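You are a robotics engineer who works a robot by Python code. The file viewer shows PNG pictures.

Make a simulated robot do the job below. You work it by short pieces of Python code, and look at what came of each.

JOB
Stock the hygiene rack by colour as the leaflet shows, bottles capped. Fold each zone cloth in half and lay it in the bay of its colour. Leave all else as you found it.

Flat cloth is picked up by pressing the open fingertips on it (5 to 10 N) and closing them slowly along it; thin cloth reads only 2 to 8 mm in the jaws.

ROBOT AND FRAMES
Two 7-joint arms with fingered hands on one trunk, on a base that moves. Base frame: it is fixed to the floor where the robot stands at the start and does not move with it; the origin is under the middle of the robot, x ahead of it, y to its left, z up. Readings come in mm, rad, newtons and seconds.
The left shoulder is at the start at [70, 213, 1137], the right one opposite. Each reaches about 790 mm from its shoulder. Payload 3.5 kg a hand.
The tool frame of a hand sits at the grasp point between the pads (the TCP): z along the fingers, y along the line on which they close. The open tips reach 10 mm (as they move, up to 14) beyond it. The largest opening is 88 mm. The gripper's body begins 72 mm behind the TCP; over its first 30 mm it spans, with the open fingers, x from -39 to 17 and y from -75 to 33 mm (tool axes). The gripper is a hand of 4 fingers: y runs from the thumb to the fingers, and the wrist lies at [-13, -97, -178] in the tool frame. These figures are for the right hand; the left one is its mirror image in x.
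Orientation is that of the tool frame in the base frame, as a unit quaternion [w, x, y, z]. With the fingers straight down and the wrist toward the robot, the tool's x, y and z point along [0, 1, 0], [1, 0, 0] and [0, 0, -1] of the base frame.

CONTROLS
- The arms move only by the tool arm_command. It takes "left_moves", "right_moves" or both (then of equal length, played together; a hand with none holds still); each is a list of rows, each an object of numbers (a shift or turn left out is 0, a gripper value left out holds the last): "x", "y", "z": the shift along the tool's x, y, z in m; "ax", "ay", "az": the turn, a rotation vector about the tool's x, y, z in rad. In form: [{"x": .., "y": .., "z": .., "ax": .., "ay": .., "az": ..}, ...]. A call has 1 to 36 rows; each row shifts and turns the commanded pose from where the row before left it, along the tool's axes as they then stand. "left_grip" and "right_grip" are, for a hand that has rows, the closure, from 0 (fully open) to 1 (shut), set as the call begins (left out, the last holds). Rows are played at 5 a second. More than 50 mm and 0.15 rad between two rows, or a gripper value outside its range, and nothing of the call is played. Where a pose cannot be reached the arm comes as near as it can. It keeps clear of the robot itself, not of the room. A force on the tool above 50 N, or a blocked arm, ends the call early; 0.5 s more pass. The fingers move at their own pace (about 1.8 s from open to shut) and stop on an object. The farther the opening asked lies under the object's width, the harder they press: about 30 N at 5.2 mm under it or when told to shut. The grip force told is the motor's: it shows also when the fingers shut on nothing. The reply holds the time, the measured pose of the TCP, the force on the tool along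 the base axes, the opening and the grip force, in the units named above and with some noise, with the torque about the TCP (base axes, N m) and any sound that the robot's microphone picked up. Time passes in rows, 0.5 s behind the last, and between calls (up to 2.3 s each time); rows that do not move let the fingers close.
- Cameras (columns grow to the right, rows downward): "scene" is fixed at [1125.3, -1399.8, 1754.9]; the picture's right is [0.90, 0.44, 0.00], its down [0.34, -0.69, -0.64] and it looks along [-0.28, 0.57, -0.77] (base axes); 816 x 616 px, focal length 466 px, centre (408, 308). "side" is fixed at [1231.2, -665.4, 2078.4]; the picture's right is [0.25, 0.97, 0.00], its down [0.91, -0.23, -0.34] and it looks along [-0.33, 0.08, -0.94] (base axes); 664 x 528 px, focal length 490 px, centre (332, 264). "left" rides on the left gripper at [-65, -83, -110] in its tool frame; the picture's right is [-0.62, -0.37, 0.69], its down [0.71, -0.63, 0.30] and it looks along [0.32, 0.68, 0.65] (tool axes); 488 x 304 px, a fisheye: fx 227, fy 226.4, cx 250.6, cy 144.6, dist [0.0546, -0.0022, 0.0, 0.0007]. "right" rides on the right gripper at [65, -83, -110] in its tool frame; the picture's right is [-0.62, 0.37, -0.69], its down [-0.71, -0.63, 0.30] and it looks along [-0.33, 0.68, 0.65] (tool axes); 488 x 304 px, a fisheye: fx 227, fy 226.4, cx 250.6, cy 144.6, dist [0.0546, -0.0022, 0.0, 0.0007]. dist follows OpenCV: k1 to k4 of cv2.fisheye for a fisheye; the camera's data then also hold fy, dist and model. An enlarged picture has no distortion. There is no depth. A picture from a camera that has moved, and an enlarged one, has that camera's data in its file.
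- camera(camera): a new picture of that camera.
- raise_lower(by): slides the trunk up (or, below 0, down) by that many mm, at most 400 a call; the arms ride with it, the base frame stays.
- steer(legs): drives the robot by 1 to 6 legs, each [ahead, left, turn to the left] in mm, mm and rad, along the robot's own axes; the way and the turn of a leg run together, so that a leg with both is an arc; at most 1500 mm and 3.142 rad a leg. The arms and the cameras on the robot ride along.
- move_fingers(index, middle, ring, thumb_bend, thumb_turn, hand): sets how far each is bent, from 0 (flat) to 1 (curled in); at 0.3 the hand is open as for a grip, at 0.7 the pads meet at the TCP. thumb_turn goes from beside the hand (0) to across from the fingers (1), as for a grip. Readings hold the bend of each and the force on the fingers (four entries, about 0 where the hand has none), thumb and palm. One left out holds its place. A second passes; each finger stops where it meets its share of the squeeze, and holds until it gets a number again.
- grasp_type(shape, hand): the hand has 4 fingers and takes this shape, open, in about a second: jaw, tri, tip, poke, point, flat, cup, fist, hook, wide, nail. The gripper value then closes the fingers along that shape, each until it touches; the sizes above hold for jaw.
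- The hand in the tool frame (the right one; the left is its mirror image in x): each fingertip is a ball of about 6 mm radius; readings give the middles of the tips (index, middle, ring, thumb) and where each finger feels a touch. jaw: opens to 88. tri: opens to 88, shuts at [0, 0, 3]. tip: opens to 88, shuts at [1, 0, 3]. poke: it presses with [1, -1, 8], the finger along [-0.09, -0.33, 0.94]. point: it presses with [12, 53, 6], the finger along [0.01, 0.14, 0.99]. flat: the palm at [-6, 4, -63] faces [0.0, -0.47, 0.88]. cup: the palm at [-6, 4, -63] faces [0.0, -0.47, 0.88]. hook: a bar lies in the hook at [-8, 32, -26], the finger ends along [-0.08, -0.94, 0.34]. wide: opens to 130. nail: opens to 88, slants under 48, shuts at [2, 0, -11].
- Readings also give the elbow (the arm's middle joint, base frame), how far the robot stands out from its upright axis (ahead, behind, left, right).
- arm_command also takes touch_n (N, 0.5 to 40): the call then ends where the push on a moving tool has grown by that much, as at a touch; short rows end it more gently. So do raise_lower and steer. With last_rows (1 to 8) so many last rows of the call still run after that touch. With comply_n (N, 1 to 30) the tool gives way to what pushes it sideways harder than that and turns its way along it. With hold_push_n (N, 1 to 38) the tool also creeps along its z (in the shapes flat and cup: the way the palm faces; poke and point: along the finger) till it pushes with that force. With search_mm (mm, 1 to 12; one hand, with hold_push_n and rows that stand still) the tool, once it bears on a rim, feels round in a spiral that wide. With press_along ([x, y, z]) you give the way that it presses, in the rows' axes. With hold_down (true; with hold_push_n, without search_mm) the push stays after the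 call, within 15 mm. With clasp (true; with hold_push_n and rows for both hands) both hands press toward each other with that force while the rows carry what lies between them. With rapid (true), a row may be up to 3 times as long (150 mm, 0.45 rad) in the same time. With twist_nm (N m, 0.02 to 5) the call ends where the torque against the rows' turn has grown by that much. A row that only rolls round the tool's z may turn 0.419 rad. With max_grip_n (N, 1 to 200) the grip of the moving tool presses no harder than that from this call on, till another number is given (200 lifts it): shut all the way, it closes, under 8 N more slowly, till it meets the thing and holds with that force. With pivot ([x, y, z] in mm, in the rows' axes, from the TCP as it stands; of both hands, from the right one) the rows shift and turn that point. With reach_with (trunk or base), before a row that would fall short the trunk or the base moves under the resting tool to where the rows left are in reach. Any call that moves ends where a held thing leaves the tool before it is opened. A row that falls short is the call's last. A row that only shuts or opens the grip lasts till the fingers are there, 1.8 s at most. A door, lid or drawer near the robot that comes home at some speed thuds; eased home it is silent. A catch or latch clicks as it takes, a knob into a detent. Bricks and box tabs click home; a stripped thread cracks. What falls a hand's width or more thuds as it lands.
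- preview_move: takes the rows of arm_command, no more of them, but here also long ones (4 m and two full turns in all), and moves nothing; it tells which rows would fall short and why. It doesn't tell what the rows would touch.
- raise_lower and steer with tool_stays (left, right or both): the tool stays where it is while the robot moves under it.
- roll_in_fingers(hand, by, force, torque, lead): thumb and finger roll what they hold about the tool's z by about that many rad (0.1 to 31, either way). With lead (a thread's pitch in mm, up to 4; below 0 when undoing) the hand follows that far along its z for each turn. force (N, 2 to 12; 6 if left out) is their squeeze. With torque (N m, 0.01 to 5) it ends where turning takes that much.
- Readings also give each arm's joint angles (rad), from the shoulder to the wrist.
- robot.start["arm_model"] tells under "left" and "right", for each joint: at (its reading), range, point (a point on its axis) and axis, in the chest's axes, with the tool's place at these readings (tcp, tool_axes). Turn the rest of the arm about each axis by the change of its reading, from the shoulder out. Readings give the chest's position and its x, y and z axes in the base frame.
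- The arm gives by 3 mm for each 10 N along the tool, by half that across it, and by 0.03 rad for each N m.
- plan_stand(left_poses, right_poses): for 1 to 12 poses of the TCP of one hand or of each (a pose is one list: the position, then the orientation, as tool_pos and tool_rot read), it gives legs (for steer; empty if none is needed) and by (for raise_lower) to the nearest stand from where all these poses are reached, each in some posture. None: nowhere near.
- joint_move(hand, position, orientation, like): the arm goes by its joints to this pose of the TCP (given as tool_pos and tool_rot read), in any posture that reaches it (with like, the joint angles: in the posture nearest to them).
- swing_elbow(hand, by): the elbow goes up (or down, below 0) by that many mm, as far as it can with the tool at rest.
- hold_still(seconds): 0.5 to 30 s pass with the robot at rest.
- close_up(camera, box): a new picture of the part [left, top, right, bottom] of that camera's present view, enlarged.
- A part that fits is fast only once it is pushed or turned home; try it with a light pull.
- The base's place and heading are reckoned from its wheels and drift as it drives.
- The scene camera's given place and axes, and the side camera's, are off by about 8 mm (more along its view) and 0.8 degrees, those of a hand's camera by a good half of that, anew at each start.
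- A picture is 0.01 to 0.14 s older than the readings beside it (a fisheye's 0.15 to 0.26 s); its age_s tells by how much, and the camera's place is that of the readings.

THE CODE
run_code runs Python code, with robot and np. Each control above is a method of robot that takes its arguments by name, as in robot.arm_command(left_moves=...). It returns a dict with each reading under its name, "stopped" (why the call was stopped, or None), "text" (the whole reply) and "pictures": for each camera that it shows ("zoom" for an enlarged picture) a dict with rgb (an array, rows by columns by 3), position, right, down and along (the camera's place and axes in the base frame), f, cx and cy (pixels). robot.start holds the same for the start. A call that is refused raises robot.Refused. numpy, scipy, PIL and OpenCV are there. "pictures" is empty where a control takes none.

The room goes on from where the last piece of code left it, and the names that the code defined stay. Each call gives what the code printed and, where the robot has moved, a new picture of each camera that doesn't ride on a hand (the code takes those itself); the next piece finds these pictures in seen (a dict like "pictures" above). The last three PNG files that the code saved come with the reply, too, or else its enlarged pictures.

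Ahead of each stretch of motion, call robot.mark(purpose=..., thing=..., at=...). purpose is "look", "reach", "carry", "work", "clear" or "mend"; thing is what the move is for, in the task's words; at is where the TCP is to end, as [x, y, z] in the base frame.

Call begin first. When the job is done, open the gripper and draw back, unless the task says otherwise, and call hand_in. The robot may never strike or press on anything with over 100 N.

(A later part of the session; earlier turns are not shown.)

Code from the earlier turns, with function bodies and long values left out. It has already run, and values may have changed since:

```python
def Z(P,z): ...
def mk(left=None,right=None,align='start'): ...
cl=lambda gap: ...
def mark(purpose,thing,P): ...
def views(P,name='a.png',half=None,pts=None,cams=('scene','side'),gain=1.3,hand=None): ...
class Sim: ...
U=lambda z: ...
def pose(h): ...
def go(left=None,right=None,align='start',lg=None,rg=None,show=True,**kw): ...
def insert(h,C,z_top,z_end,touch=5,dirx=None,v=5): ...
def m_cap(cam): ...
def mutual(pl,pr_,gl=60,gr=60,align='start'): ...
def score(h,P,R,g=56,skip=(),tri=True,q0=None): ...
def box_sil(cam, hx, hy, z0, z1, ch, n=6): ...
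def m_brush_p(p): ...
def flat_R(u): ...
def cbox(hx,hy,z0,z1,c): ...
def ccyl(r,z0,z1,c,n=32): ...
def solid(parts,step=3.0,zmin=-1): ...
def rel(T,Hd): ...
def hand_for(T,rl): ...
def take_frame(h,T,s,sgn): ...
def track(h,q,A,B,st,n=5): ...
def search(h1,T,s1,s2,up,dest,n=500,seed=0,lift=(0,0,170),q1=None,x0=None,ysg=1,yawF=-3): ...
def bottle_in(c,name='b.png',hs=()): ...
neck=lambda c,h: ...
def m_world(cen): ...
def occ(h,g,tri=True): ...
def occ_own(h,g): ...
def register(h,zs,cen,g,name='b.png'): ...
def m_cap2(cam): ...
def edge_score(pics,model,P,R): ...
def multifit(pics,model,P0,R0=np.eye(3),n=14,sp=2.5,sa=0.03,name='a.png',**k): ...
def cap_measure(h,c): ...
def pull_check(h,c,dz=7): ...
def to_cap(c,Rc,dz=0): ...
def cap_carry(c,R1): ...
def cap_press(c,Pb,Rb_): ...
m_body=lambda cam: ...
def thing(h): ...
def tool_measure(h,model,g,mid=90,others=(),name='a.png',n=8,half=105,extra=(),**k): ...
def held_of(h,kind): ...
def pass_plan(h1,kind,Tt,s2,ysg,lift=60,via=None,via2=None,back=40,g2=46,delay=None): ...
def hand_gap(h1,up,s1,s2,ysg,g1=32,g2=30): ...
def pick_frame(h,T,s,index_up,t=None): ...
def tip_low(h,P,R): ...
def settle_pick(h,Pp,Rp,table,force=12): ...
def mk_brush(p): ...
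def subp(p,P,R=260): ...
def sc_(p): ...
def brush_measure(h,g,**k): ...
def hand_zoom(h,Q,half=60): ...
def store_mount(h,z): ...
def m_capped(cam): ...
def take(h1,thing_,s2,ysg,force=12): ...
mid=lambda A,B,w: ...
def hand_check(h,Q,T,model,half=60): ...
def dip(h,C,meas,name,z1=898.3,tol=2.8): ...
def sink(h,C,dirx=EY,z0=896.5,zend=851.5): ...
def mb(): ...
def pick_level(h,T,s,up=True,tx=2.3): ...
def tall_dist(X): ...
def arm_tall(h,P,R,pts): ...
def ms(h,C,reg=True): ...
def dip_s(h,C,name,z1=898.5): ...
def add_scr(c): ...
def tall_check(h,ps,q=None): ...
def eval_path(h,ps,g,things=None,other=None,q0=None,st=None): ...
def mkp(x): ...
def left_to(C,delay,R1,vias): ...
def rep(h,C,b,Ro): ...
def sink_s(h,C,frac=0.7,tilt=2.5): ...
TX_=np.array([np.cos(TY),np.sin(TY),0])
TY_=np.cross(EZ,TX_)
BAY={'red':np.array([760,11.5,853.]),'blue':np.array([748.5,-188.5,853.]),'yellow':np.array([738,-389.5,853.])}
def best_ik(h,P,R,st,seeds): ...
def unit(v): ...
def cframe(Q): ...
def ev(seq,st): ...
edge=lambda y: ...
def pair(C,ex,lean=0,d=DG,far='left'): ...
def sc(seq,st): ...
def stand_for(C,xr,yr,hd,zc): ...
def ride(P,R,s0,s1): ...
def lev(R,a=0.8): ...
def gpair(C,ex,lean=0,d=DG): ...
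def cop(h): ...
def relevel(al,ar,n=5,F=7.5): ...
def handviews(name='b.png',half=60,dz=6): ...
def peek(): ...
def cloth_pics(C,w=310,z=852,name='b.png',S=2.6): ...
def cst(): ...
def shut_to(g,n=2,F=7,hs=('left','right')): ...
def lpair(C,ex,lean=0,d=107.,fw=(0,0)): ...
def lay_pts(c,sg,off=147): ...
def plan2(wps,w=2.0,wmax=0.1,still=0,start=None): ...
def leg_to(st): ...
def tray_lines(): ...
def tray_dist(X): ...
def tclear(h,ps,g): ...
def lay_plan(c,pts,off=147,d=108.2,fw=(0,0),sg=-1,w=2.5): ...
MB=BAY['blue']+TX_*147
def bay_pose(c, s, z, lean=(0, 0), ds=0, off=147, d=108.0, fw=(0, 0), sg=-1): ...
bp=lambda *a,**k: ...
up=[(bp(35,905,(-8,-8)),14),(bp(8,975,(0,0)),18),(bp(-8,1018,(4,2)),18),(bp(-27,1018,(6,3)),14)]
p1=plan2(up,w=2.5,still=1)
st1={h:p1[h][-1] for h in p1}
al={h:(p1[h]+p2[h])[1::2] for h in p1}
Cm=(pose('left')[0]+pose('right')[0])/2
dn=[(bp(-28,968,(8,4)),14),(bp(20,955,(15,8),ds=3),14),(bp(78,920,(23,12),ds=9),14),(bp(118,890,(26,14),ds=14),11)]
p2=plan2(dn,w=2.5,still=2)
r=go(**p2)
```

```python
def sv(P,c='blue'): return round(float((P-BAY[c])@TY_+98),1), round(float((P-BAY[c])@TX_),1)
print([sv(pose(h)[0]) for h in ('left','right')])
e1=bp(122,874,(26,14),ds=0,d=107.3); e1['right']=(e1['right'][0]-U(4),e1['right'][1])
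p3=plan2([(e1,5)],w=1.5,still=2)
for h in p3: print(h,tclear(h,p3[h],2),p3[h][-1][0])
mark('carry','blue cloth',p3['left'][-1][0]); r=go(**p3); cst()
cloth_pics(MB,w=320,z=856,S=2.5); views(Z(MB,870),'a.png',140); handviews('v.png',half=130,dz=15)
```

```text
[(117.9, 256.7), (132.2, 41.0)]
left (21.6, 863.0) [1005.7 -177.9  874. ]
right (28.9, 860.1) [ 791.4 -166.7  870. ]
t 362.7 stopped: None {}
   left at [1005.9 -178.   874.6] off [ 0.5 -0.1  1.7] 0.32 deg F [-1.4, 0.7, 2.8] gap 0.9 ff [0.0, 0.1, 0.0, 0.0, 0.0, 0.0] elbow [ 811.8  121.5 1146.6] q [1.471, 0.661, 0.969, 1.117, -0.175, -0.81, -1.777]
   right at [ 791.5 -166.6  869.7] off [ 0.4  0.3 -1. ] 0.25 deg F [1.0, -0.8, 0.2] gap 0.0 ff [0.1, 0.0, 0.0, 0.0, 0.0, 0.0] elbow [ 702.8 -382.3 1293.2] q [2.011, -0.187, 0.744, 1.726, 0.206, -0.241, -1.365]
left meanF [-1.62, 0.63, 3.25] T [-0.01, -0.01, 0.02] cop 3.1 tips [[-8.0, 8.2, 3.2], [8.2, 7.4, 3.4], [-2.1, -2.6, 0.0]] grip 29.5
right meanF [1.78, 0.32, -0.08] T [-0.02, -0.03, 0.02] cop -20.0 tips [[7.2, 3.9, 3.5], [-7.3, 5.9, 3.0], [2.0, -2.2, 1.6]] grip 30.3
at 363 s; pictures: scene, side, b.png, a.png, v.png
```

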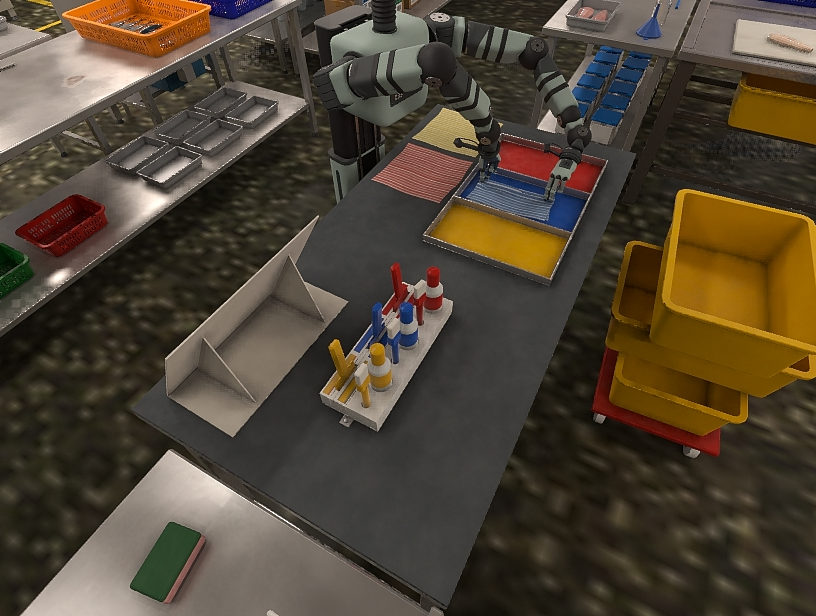

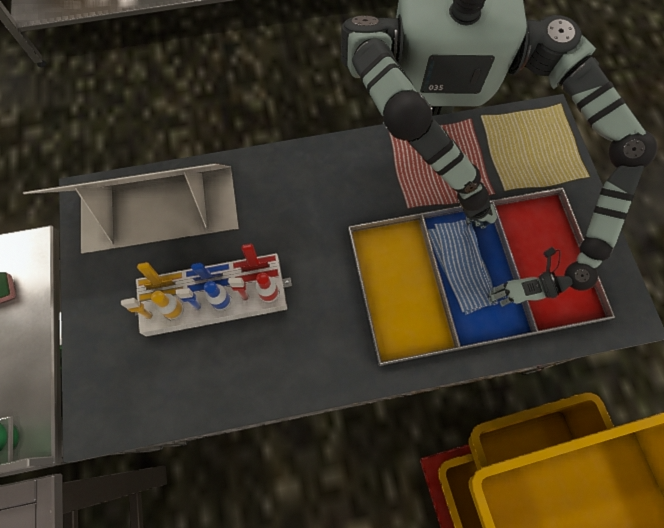

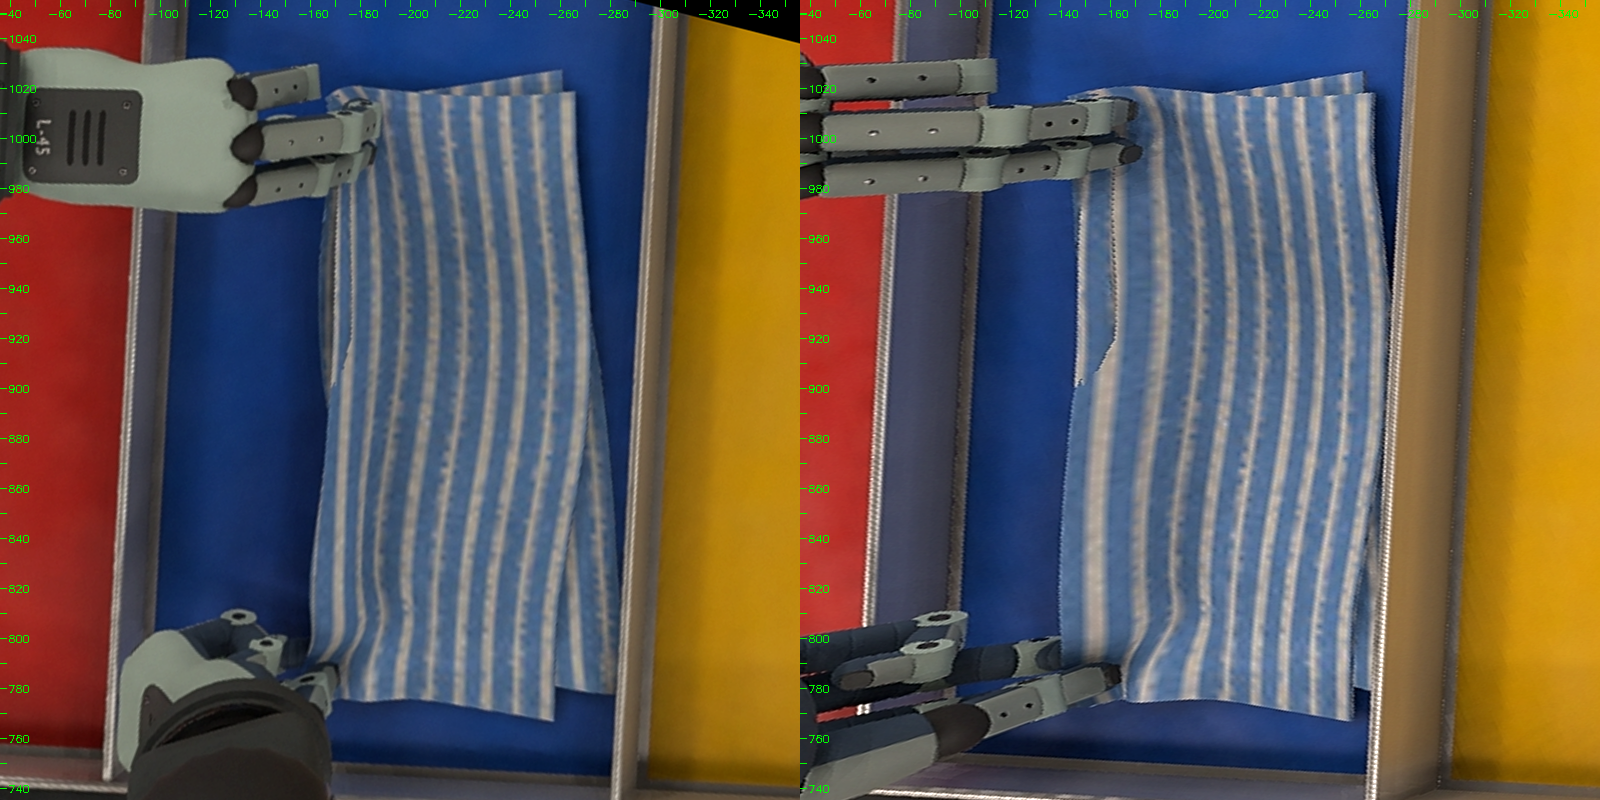

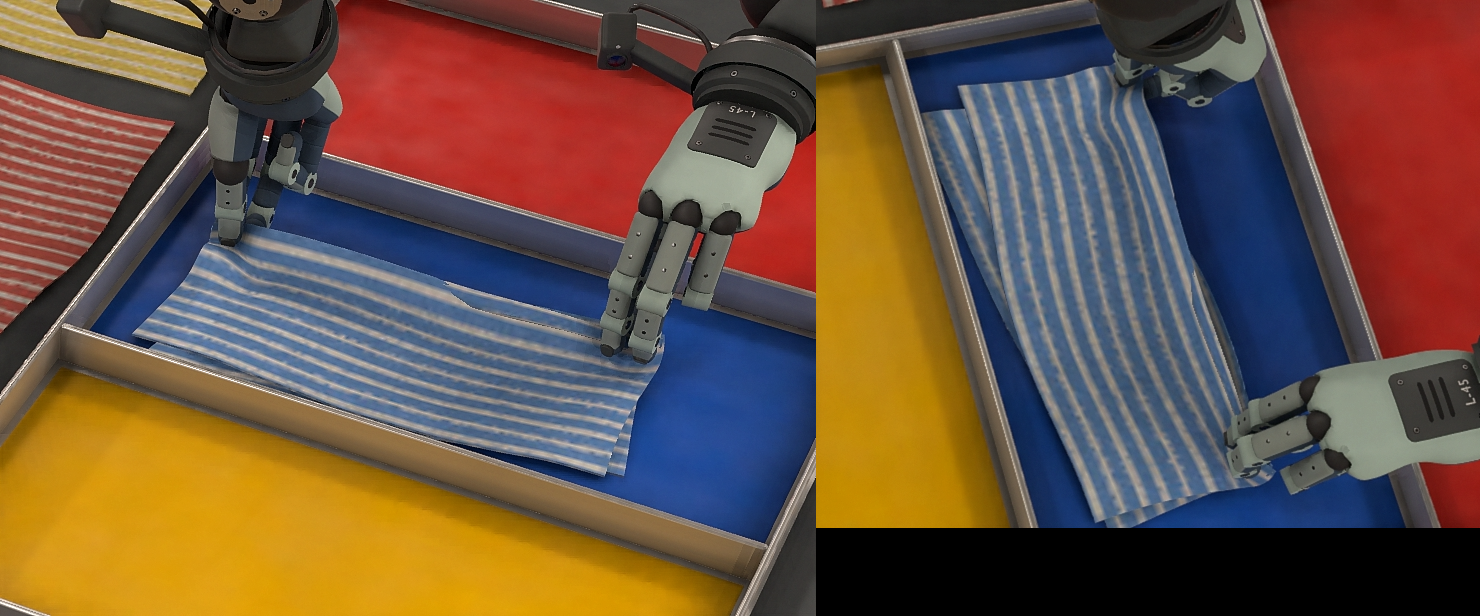

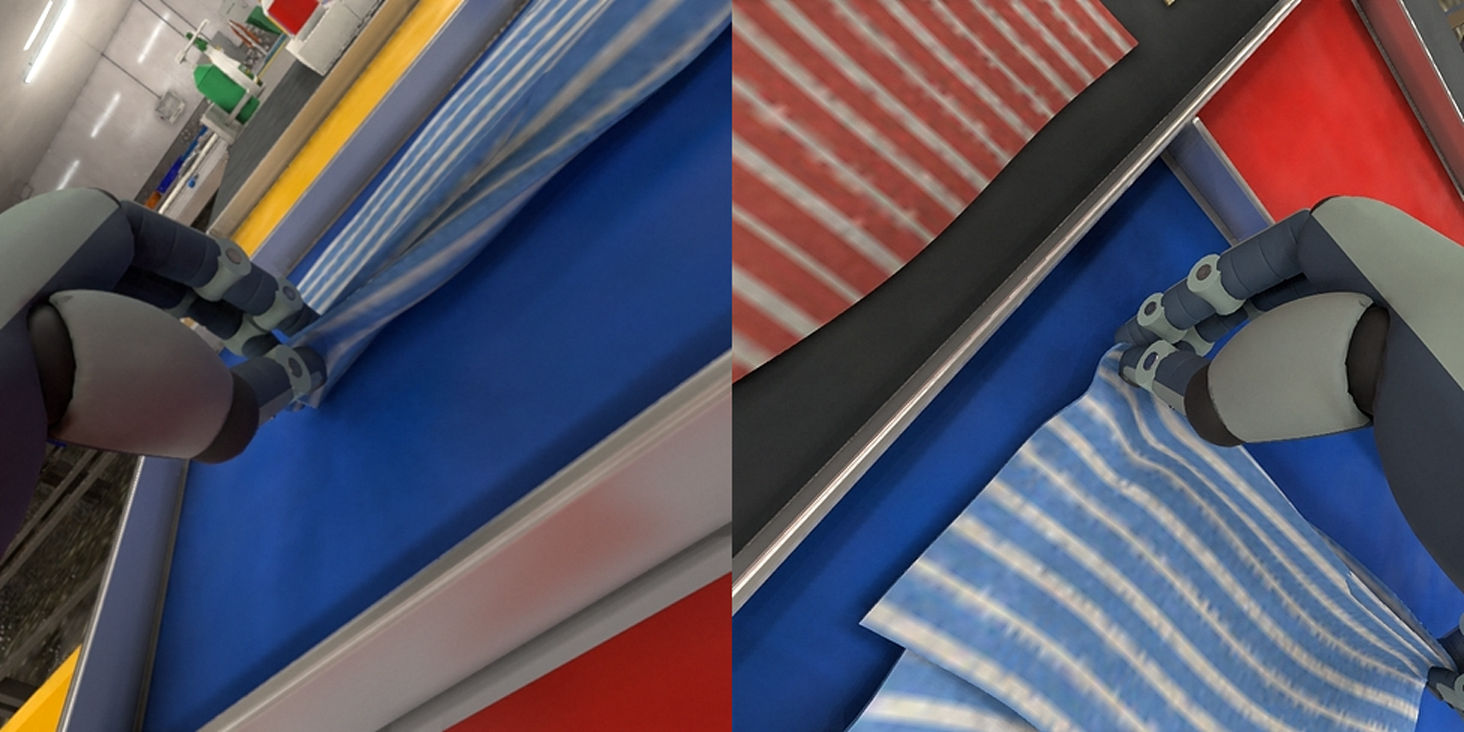

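```python
P,R=pose('right'); Pl,Rl=pose('left')
e2={'left':(Pl+U(1.0)-TX_*0.5,Rl),'right':(P-TY_*15-U(1.5)+TX_*1.0,R)}
p4=plan2([(e2,5)],w=1.5,still=1); mark('work','blue cloth',e2['right'][0]); r=go(**p4); cst()
cloth_pics(MB,w=320,z=856,S=2.5); views(Z(MB,870),'a.png',140); handviews('v.png',half=150,dz=15)
```

```text
t 364.0 stopped: None {}
   left at [1005.1 -177.7  875.4] off [-0.8  0.7 -0.6] 0.23 deg F [-1.1, 0.3, 2.3] gap 0.9 ff [0.1, 0.0, 0.0, 0.1, 0.0, 0.0] elbow [ 814.2  123.7 1148.7] q [1.473, 0.665, 0.967, 1.124, -0.175, -0.806, -1.777]
   right at [ 791.6 -181.5  868.5] off [-0.3  0.4  0.8] 0.19 deg F [1.1, 0.5, 0.5] gap 0.0 ff [0.0, 0.0, 0.0, 0.1, 0.1, 0.1] elbow [ 700.1 -391.9 1293.7] q [2.016, -0.154, 0.721, 1.751, 0.19, -0.237, -1.389]
left meanF [-1.62, 0.63, 3.25] T [0.02, -0.02, 0.02] cop -6.2 tips [[-8.0, 8.2, 3.2], [8.2, 7.4, 3.4], [-2.1, -2.6, 0.0]] grip 30.2
right meanF [1.78, 0.32, -0.08] T [0.01, 0.02, 0.04] cop 10.0 tips [[7.2, 3.9, 3.5], [-7.3, 5.9, 3.0], [2.0, -2.2, 1.6]] grip 29.7
at 364 s; pictures: scene, side, b.png, a.png, v.png
```

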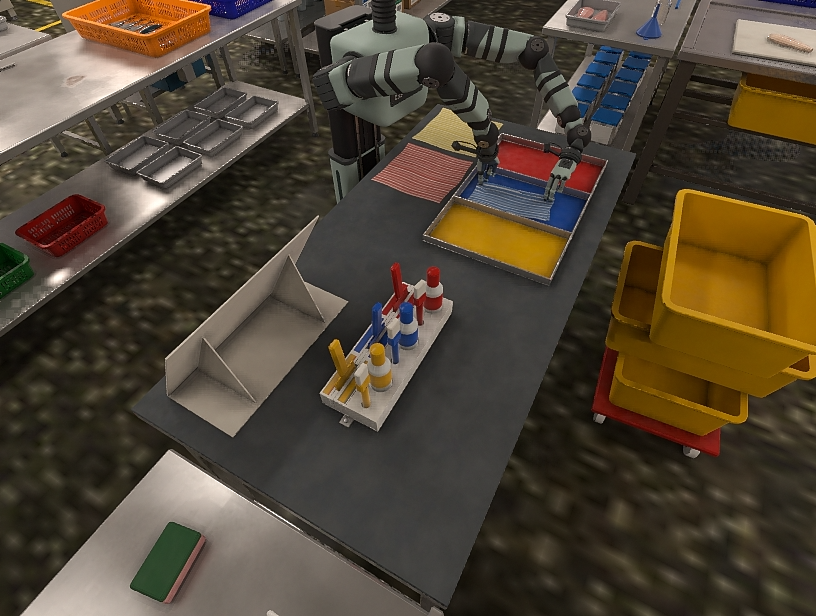

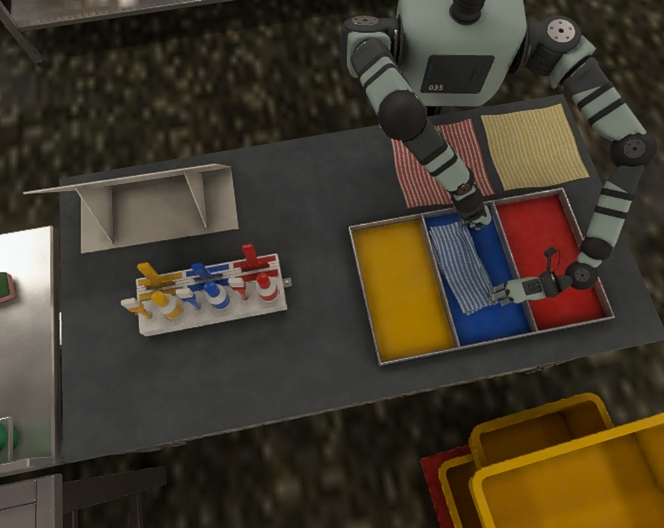

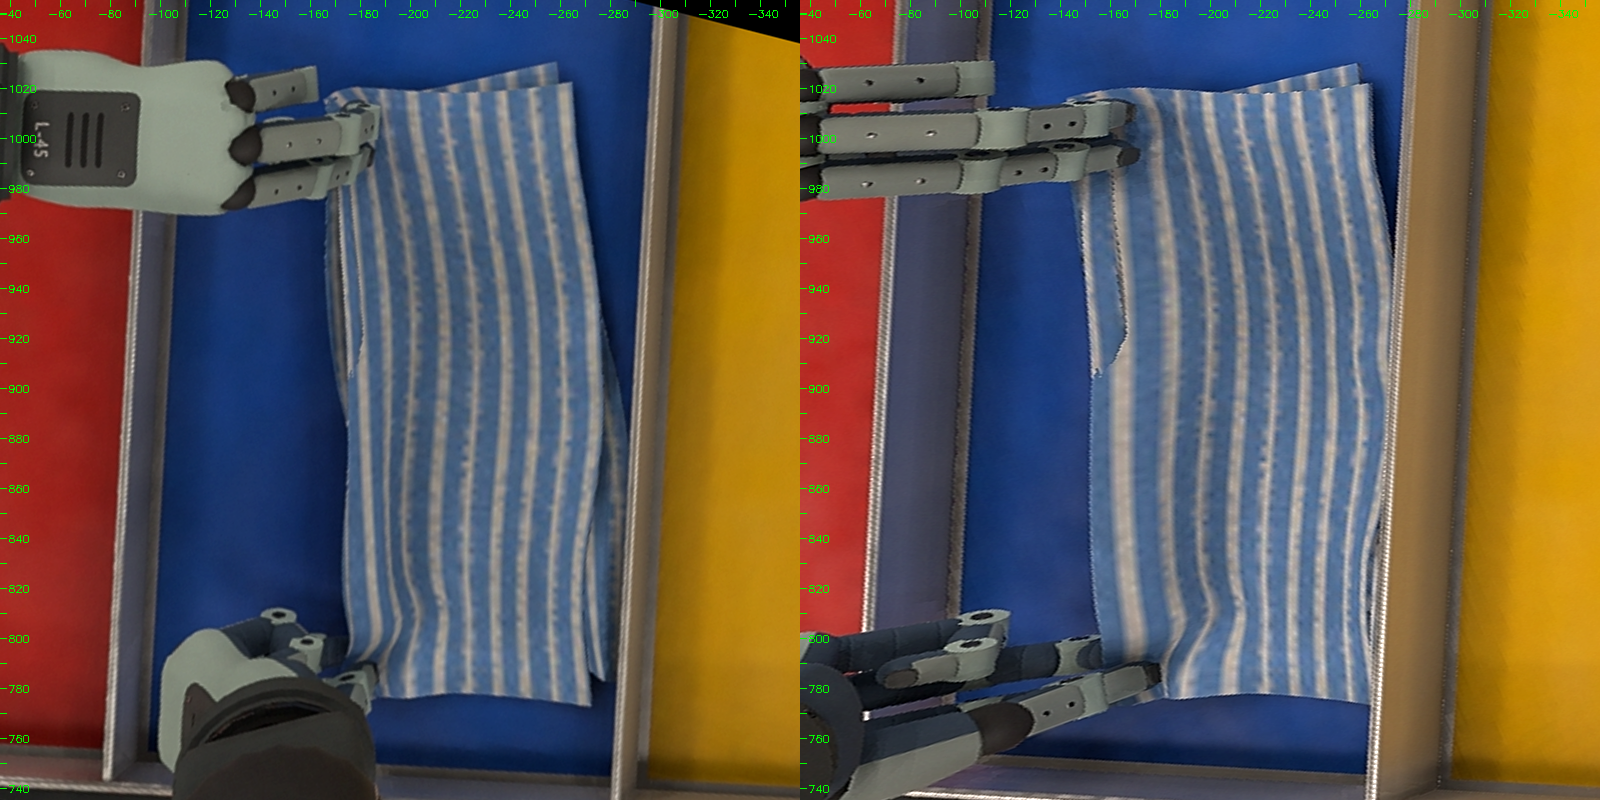

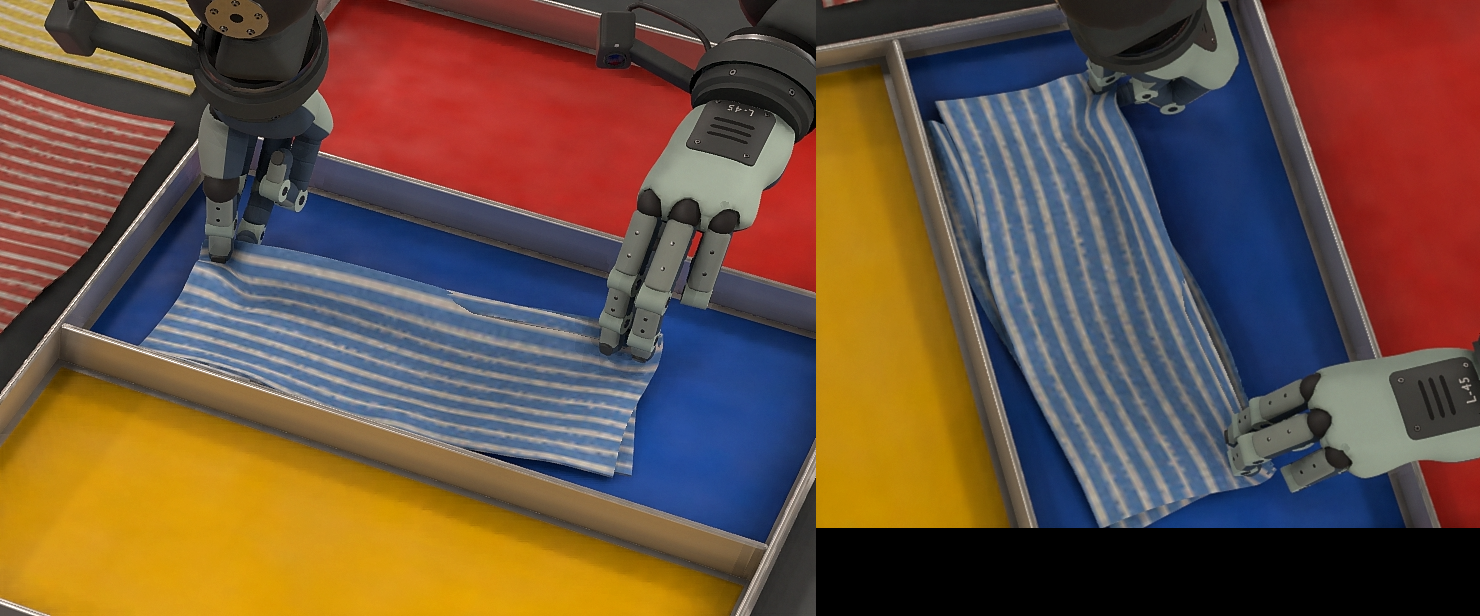

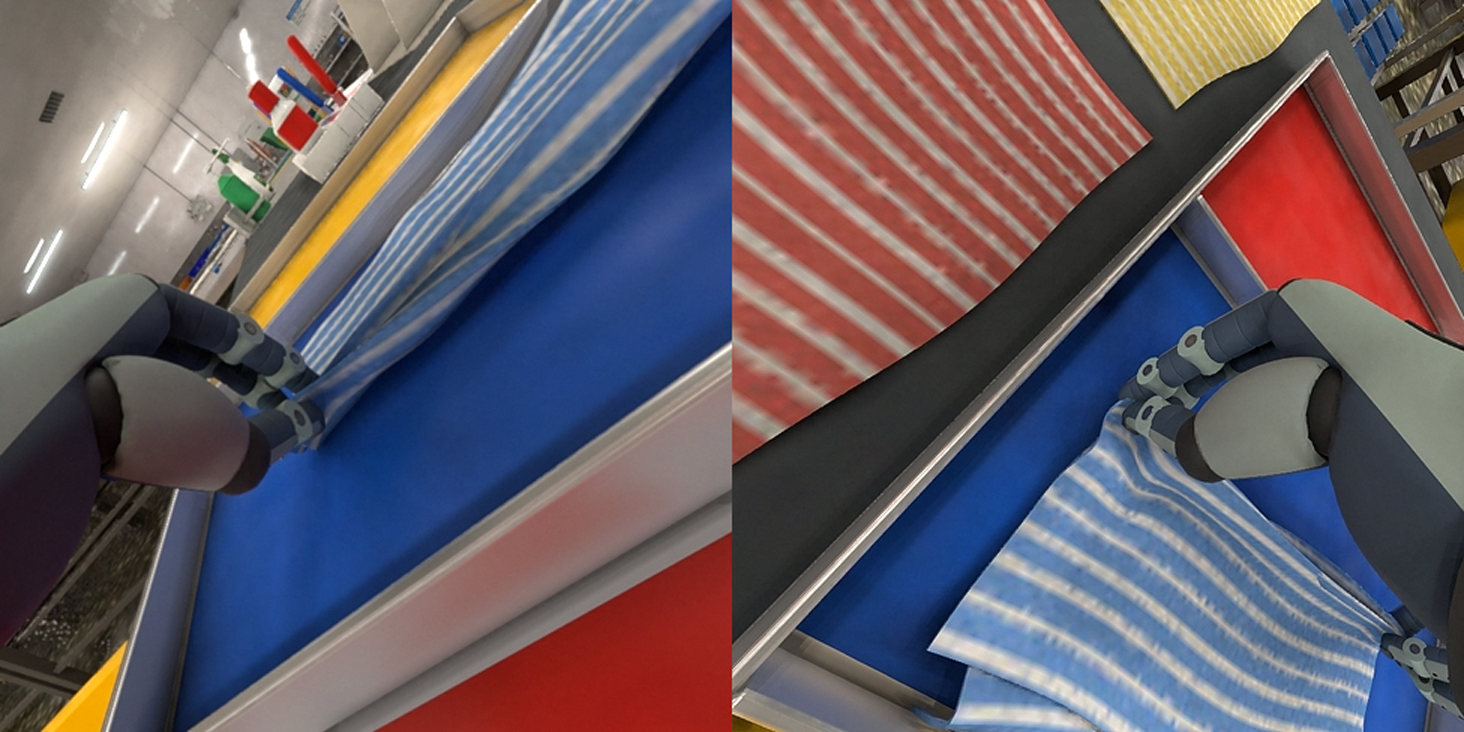

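```python
e={h:(pose(h)[0]+U(3.5)+TY_*2,pose(h)[1]) for h in ('left','right')}
ps=plan2([(e,3)],w=1,still=2)
for h in ps: print(tclear(h,ps[h][-1:],30))
mark('clear','blue cloth',e['left'][0]+U(40)); r=go(**ps,lg=cl(30),rg=cl(30))
cloth_pics(MB,w=320,z=856,S=2.5); views(Z(MB,870),'a.png',140); handviews('v.png',half=130,dz=15)
```

```text
(25.6, 861.7)
(29.9, 858.7)
t 365.2 stopped: None {}
   left at [1005.3 -175.6  878.3] off [ 0.2  0.2 -1.7] 0.23 deg F [-0.3, 0.3, 0.5] gap 32.6 ff [0.0, 0.0, 0.0, 0.1, 0.0, 0.0] elbow [ 815.5  125.3 1153.6] q [1.485, 0.67, 0.963, 1.134, -0.171, -0.805, -1.775]
   right at [ 792.1 -179.2  871.7] off [ 1.   1.  -0.7] 0.17 deg F [-0.2, -0.7, -0.9] gap 30.6 ff [0.0, 0.0, 0.1, 0.0, 0.1, 0.1] elbow [ 698.7 -391.3 1295.2] q [2.023, -0.157, 0.728, 1.749, 0.194, -0.243, -1.382]
at 365 s; pictures: scene, side, b.png, a.png, v.png
```

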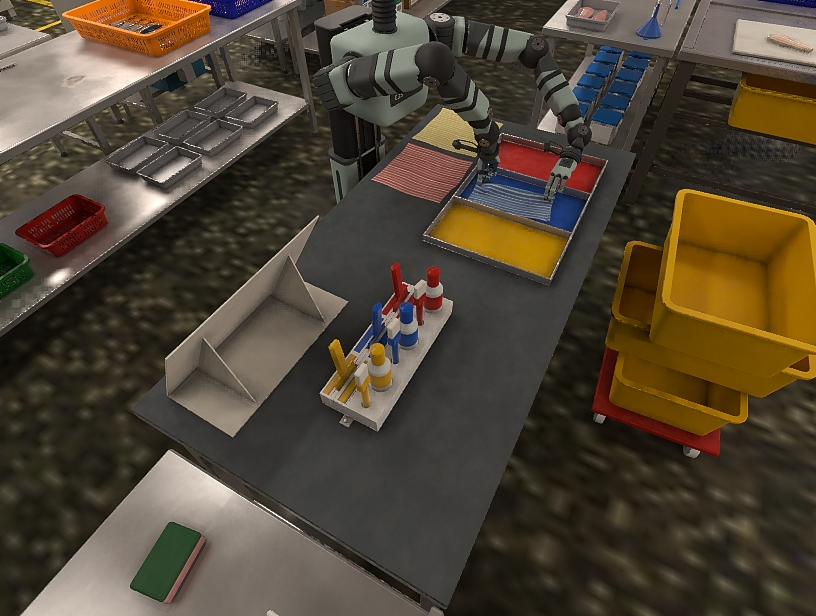

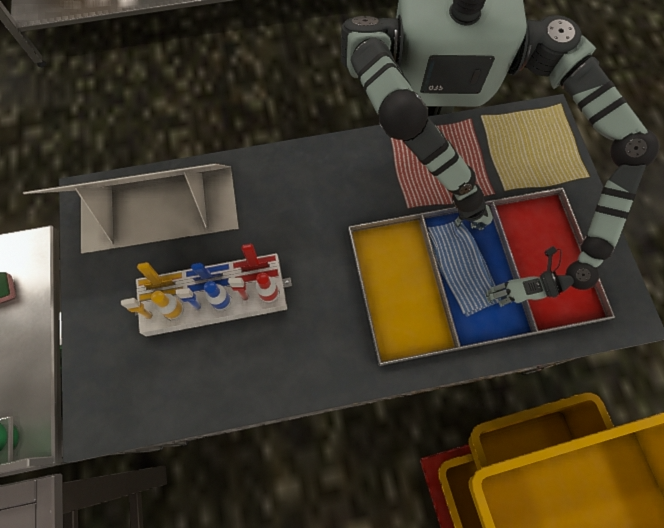

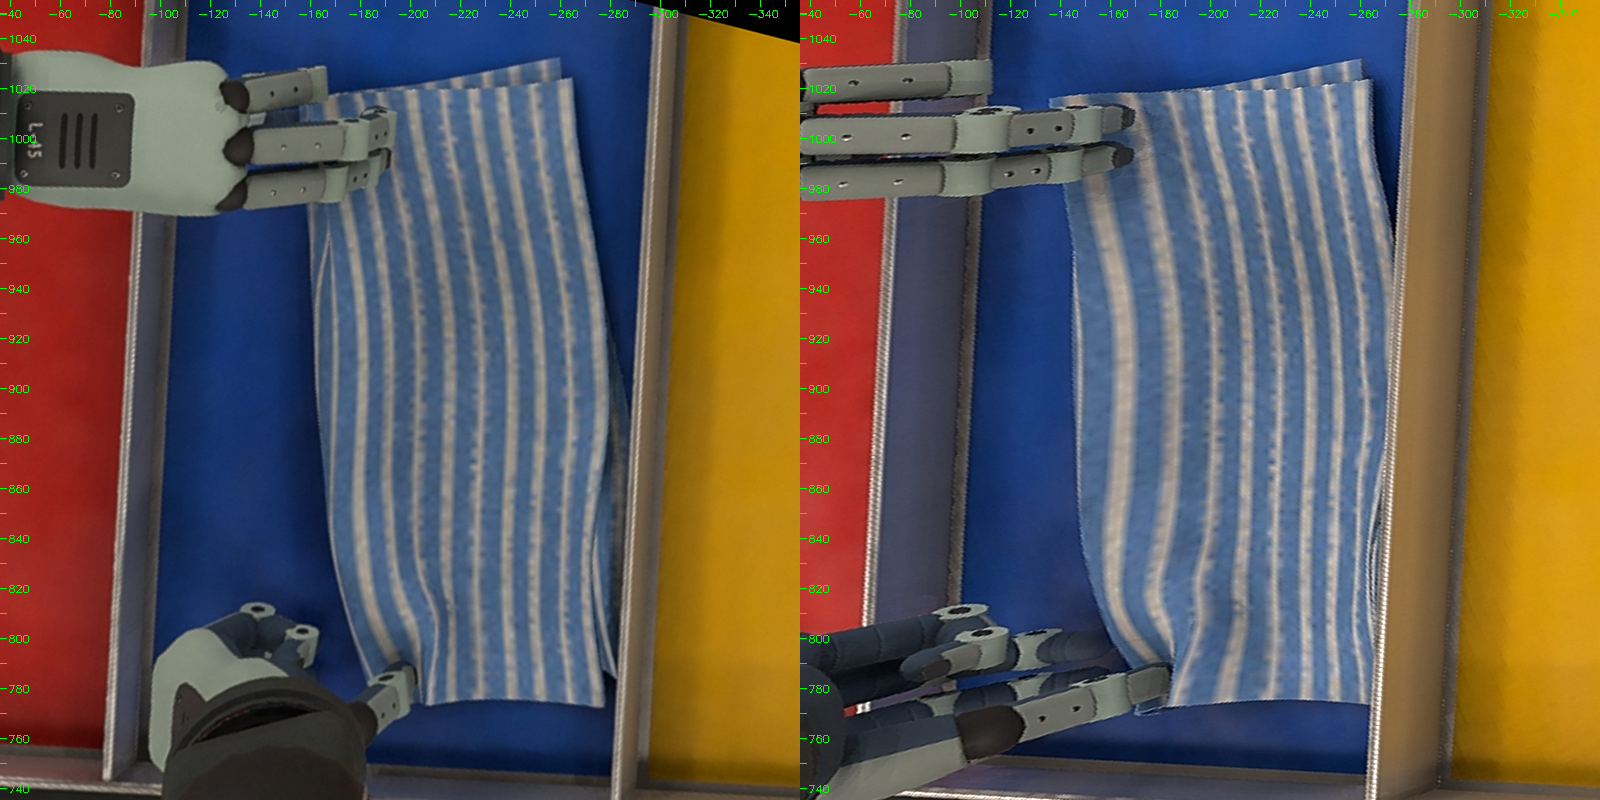

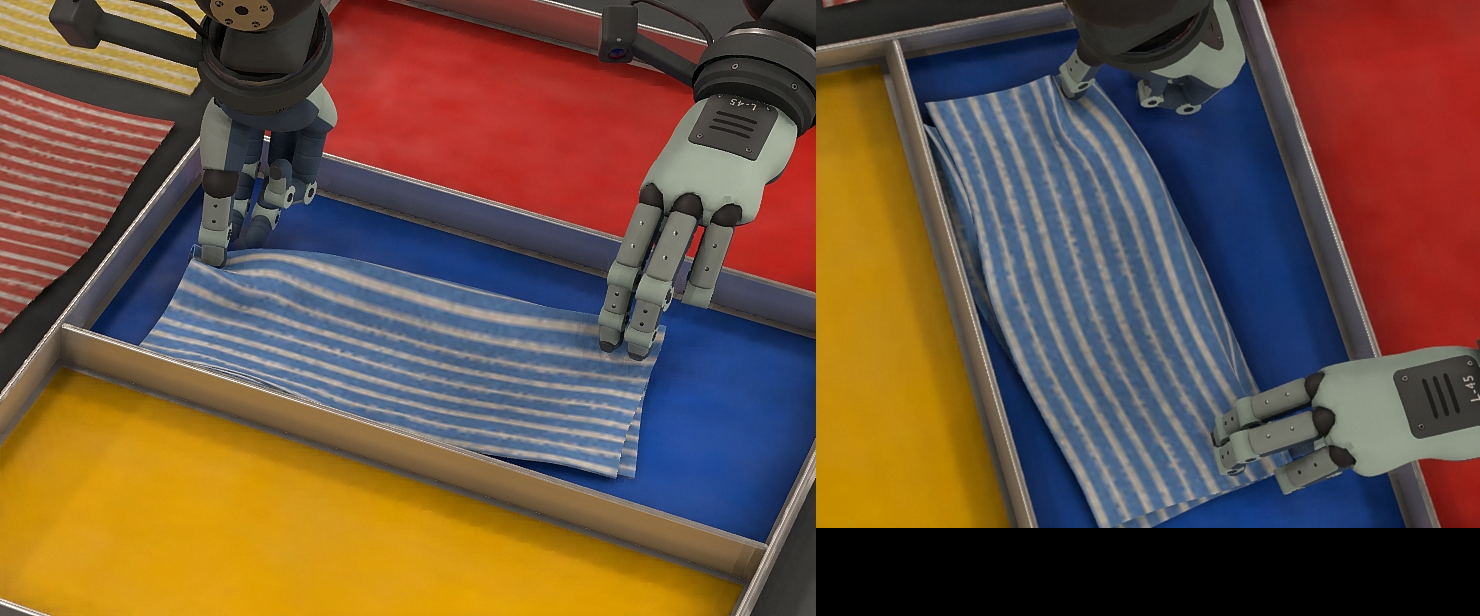

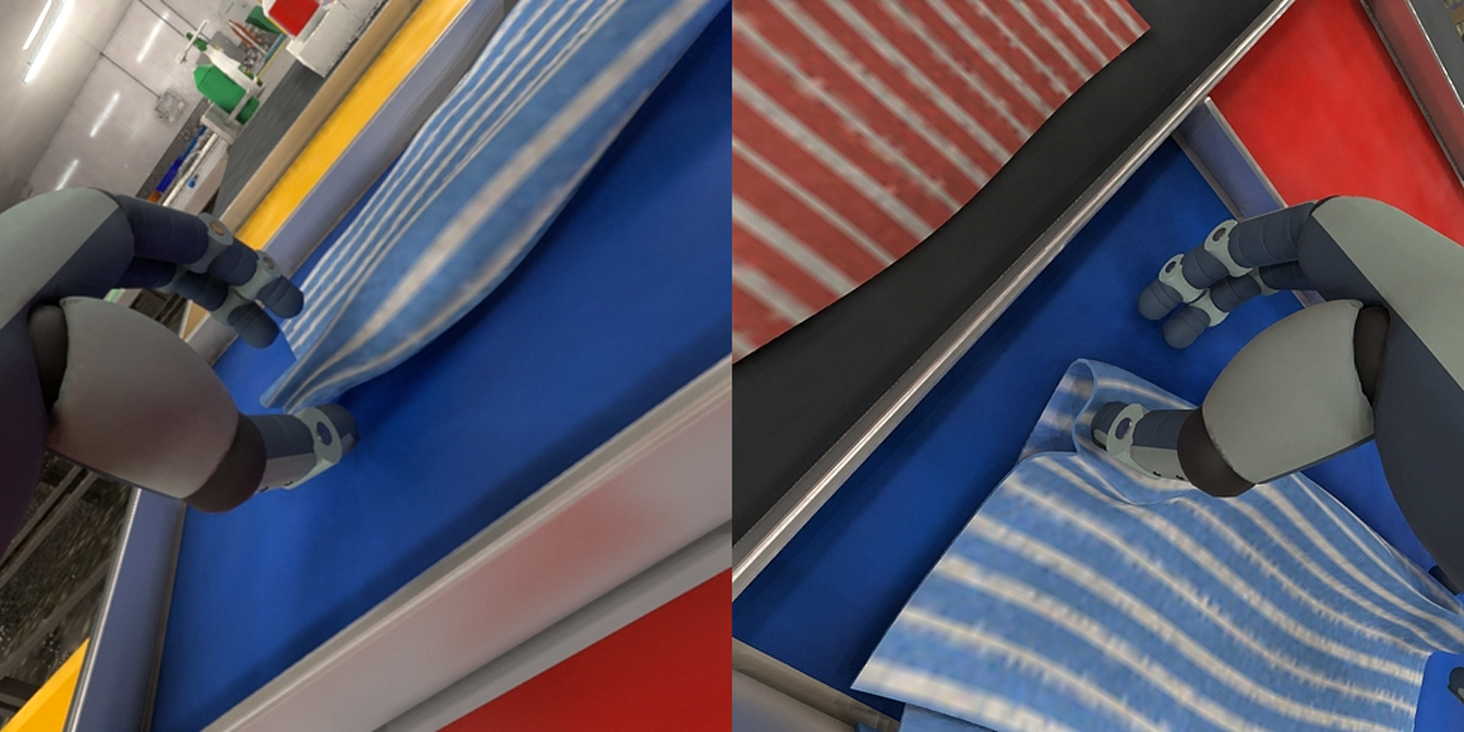

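```python
Pl,Rl=pose('left'); P,R=pose('right')
Gu=lpair(Z(MB,940),TX_,0,d=107)
w1={'left':(Pl+TY_*16+U(4),Rl),'right':(P+TY_*20+U(0.5),R)}
w2={'left':(Pl+TY_*26+U(25),mid(Rl,Gu['left'][1],0.3)),'right':(P+TY_*27+U(28),mid(R,Gu['right'][1],0.3))}
w3={'left':(Z(Pl+TY_*26,935),mid(Rl,Gu['left'][1],0.8)),'right':(Z(P+TY_*27,935),mid(R,Gu['right'][1],0.8))}
ps=plan2([(w1,7),(w2,12),(w3,18)],w=1.5,still=1)
for h in ps: print(tclear(h,ps[h],30))
mark('clear','blue cloth',w3['left'][0]); r=go(**ps)
cloth_pics(MB,w=320,z=856,S=2.5); views(Z(MB,870),'a.png',140); handviews('v.png',half=150,dz=70)
```

```text
(19.7, 861.5)
(26.3, 858.5)
t 367.8 stopped: None {}
   left at [1006.9 -149.8  935. ] off [ 0.8 -0.4 -0. ] 0.03 deg F [0.5, -0.3, -0.1] gap 32.6 ff [0.0, 0.0, 0.1, 0.0, 0.1, 0.0] elbow [ 816.1  110.6 1249.9] q [1.888, 0.613, 0.75, 1.328, 0.202, -0.709, -1.761]
   right at [ 793.4 -152.1  934.5] off [-0.3  0.3 -1.4] 0.37 deg F [-0.4, 0.4, -0.2] gap 30.6 ff [0.1, 0.0, 0.1, 0.1, 0.1, 0.1] elbow [ 689.7 -430.1 1318. ] q [2.079, -0.007, 0.836, 1.827, 0.124, -0.267, -1.395]
at 368 s; pictures: scene, side, b.png, a.png, v.png
```

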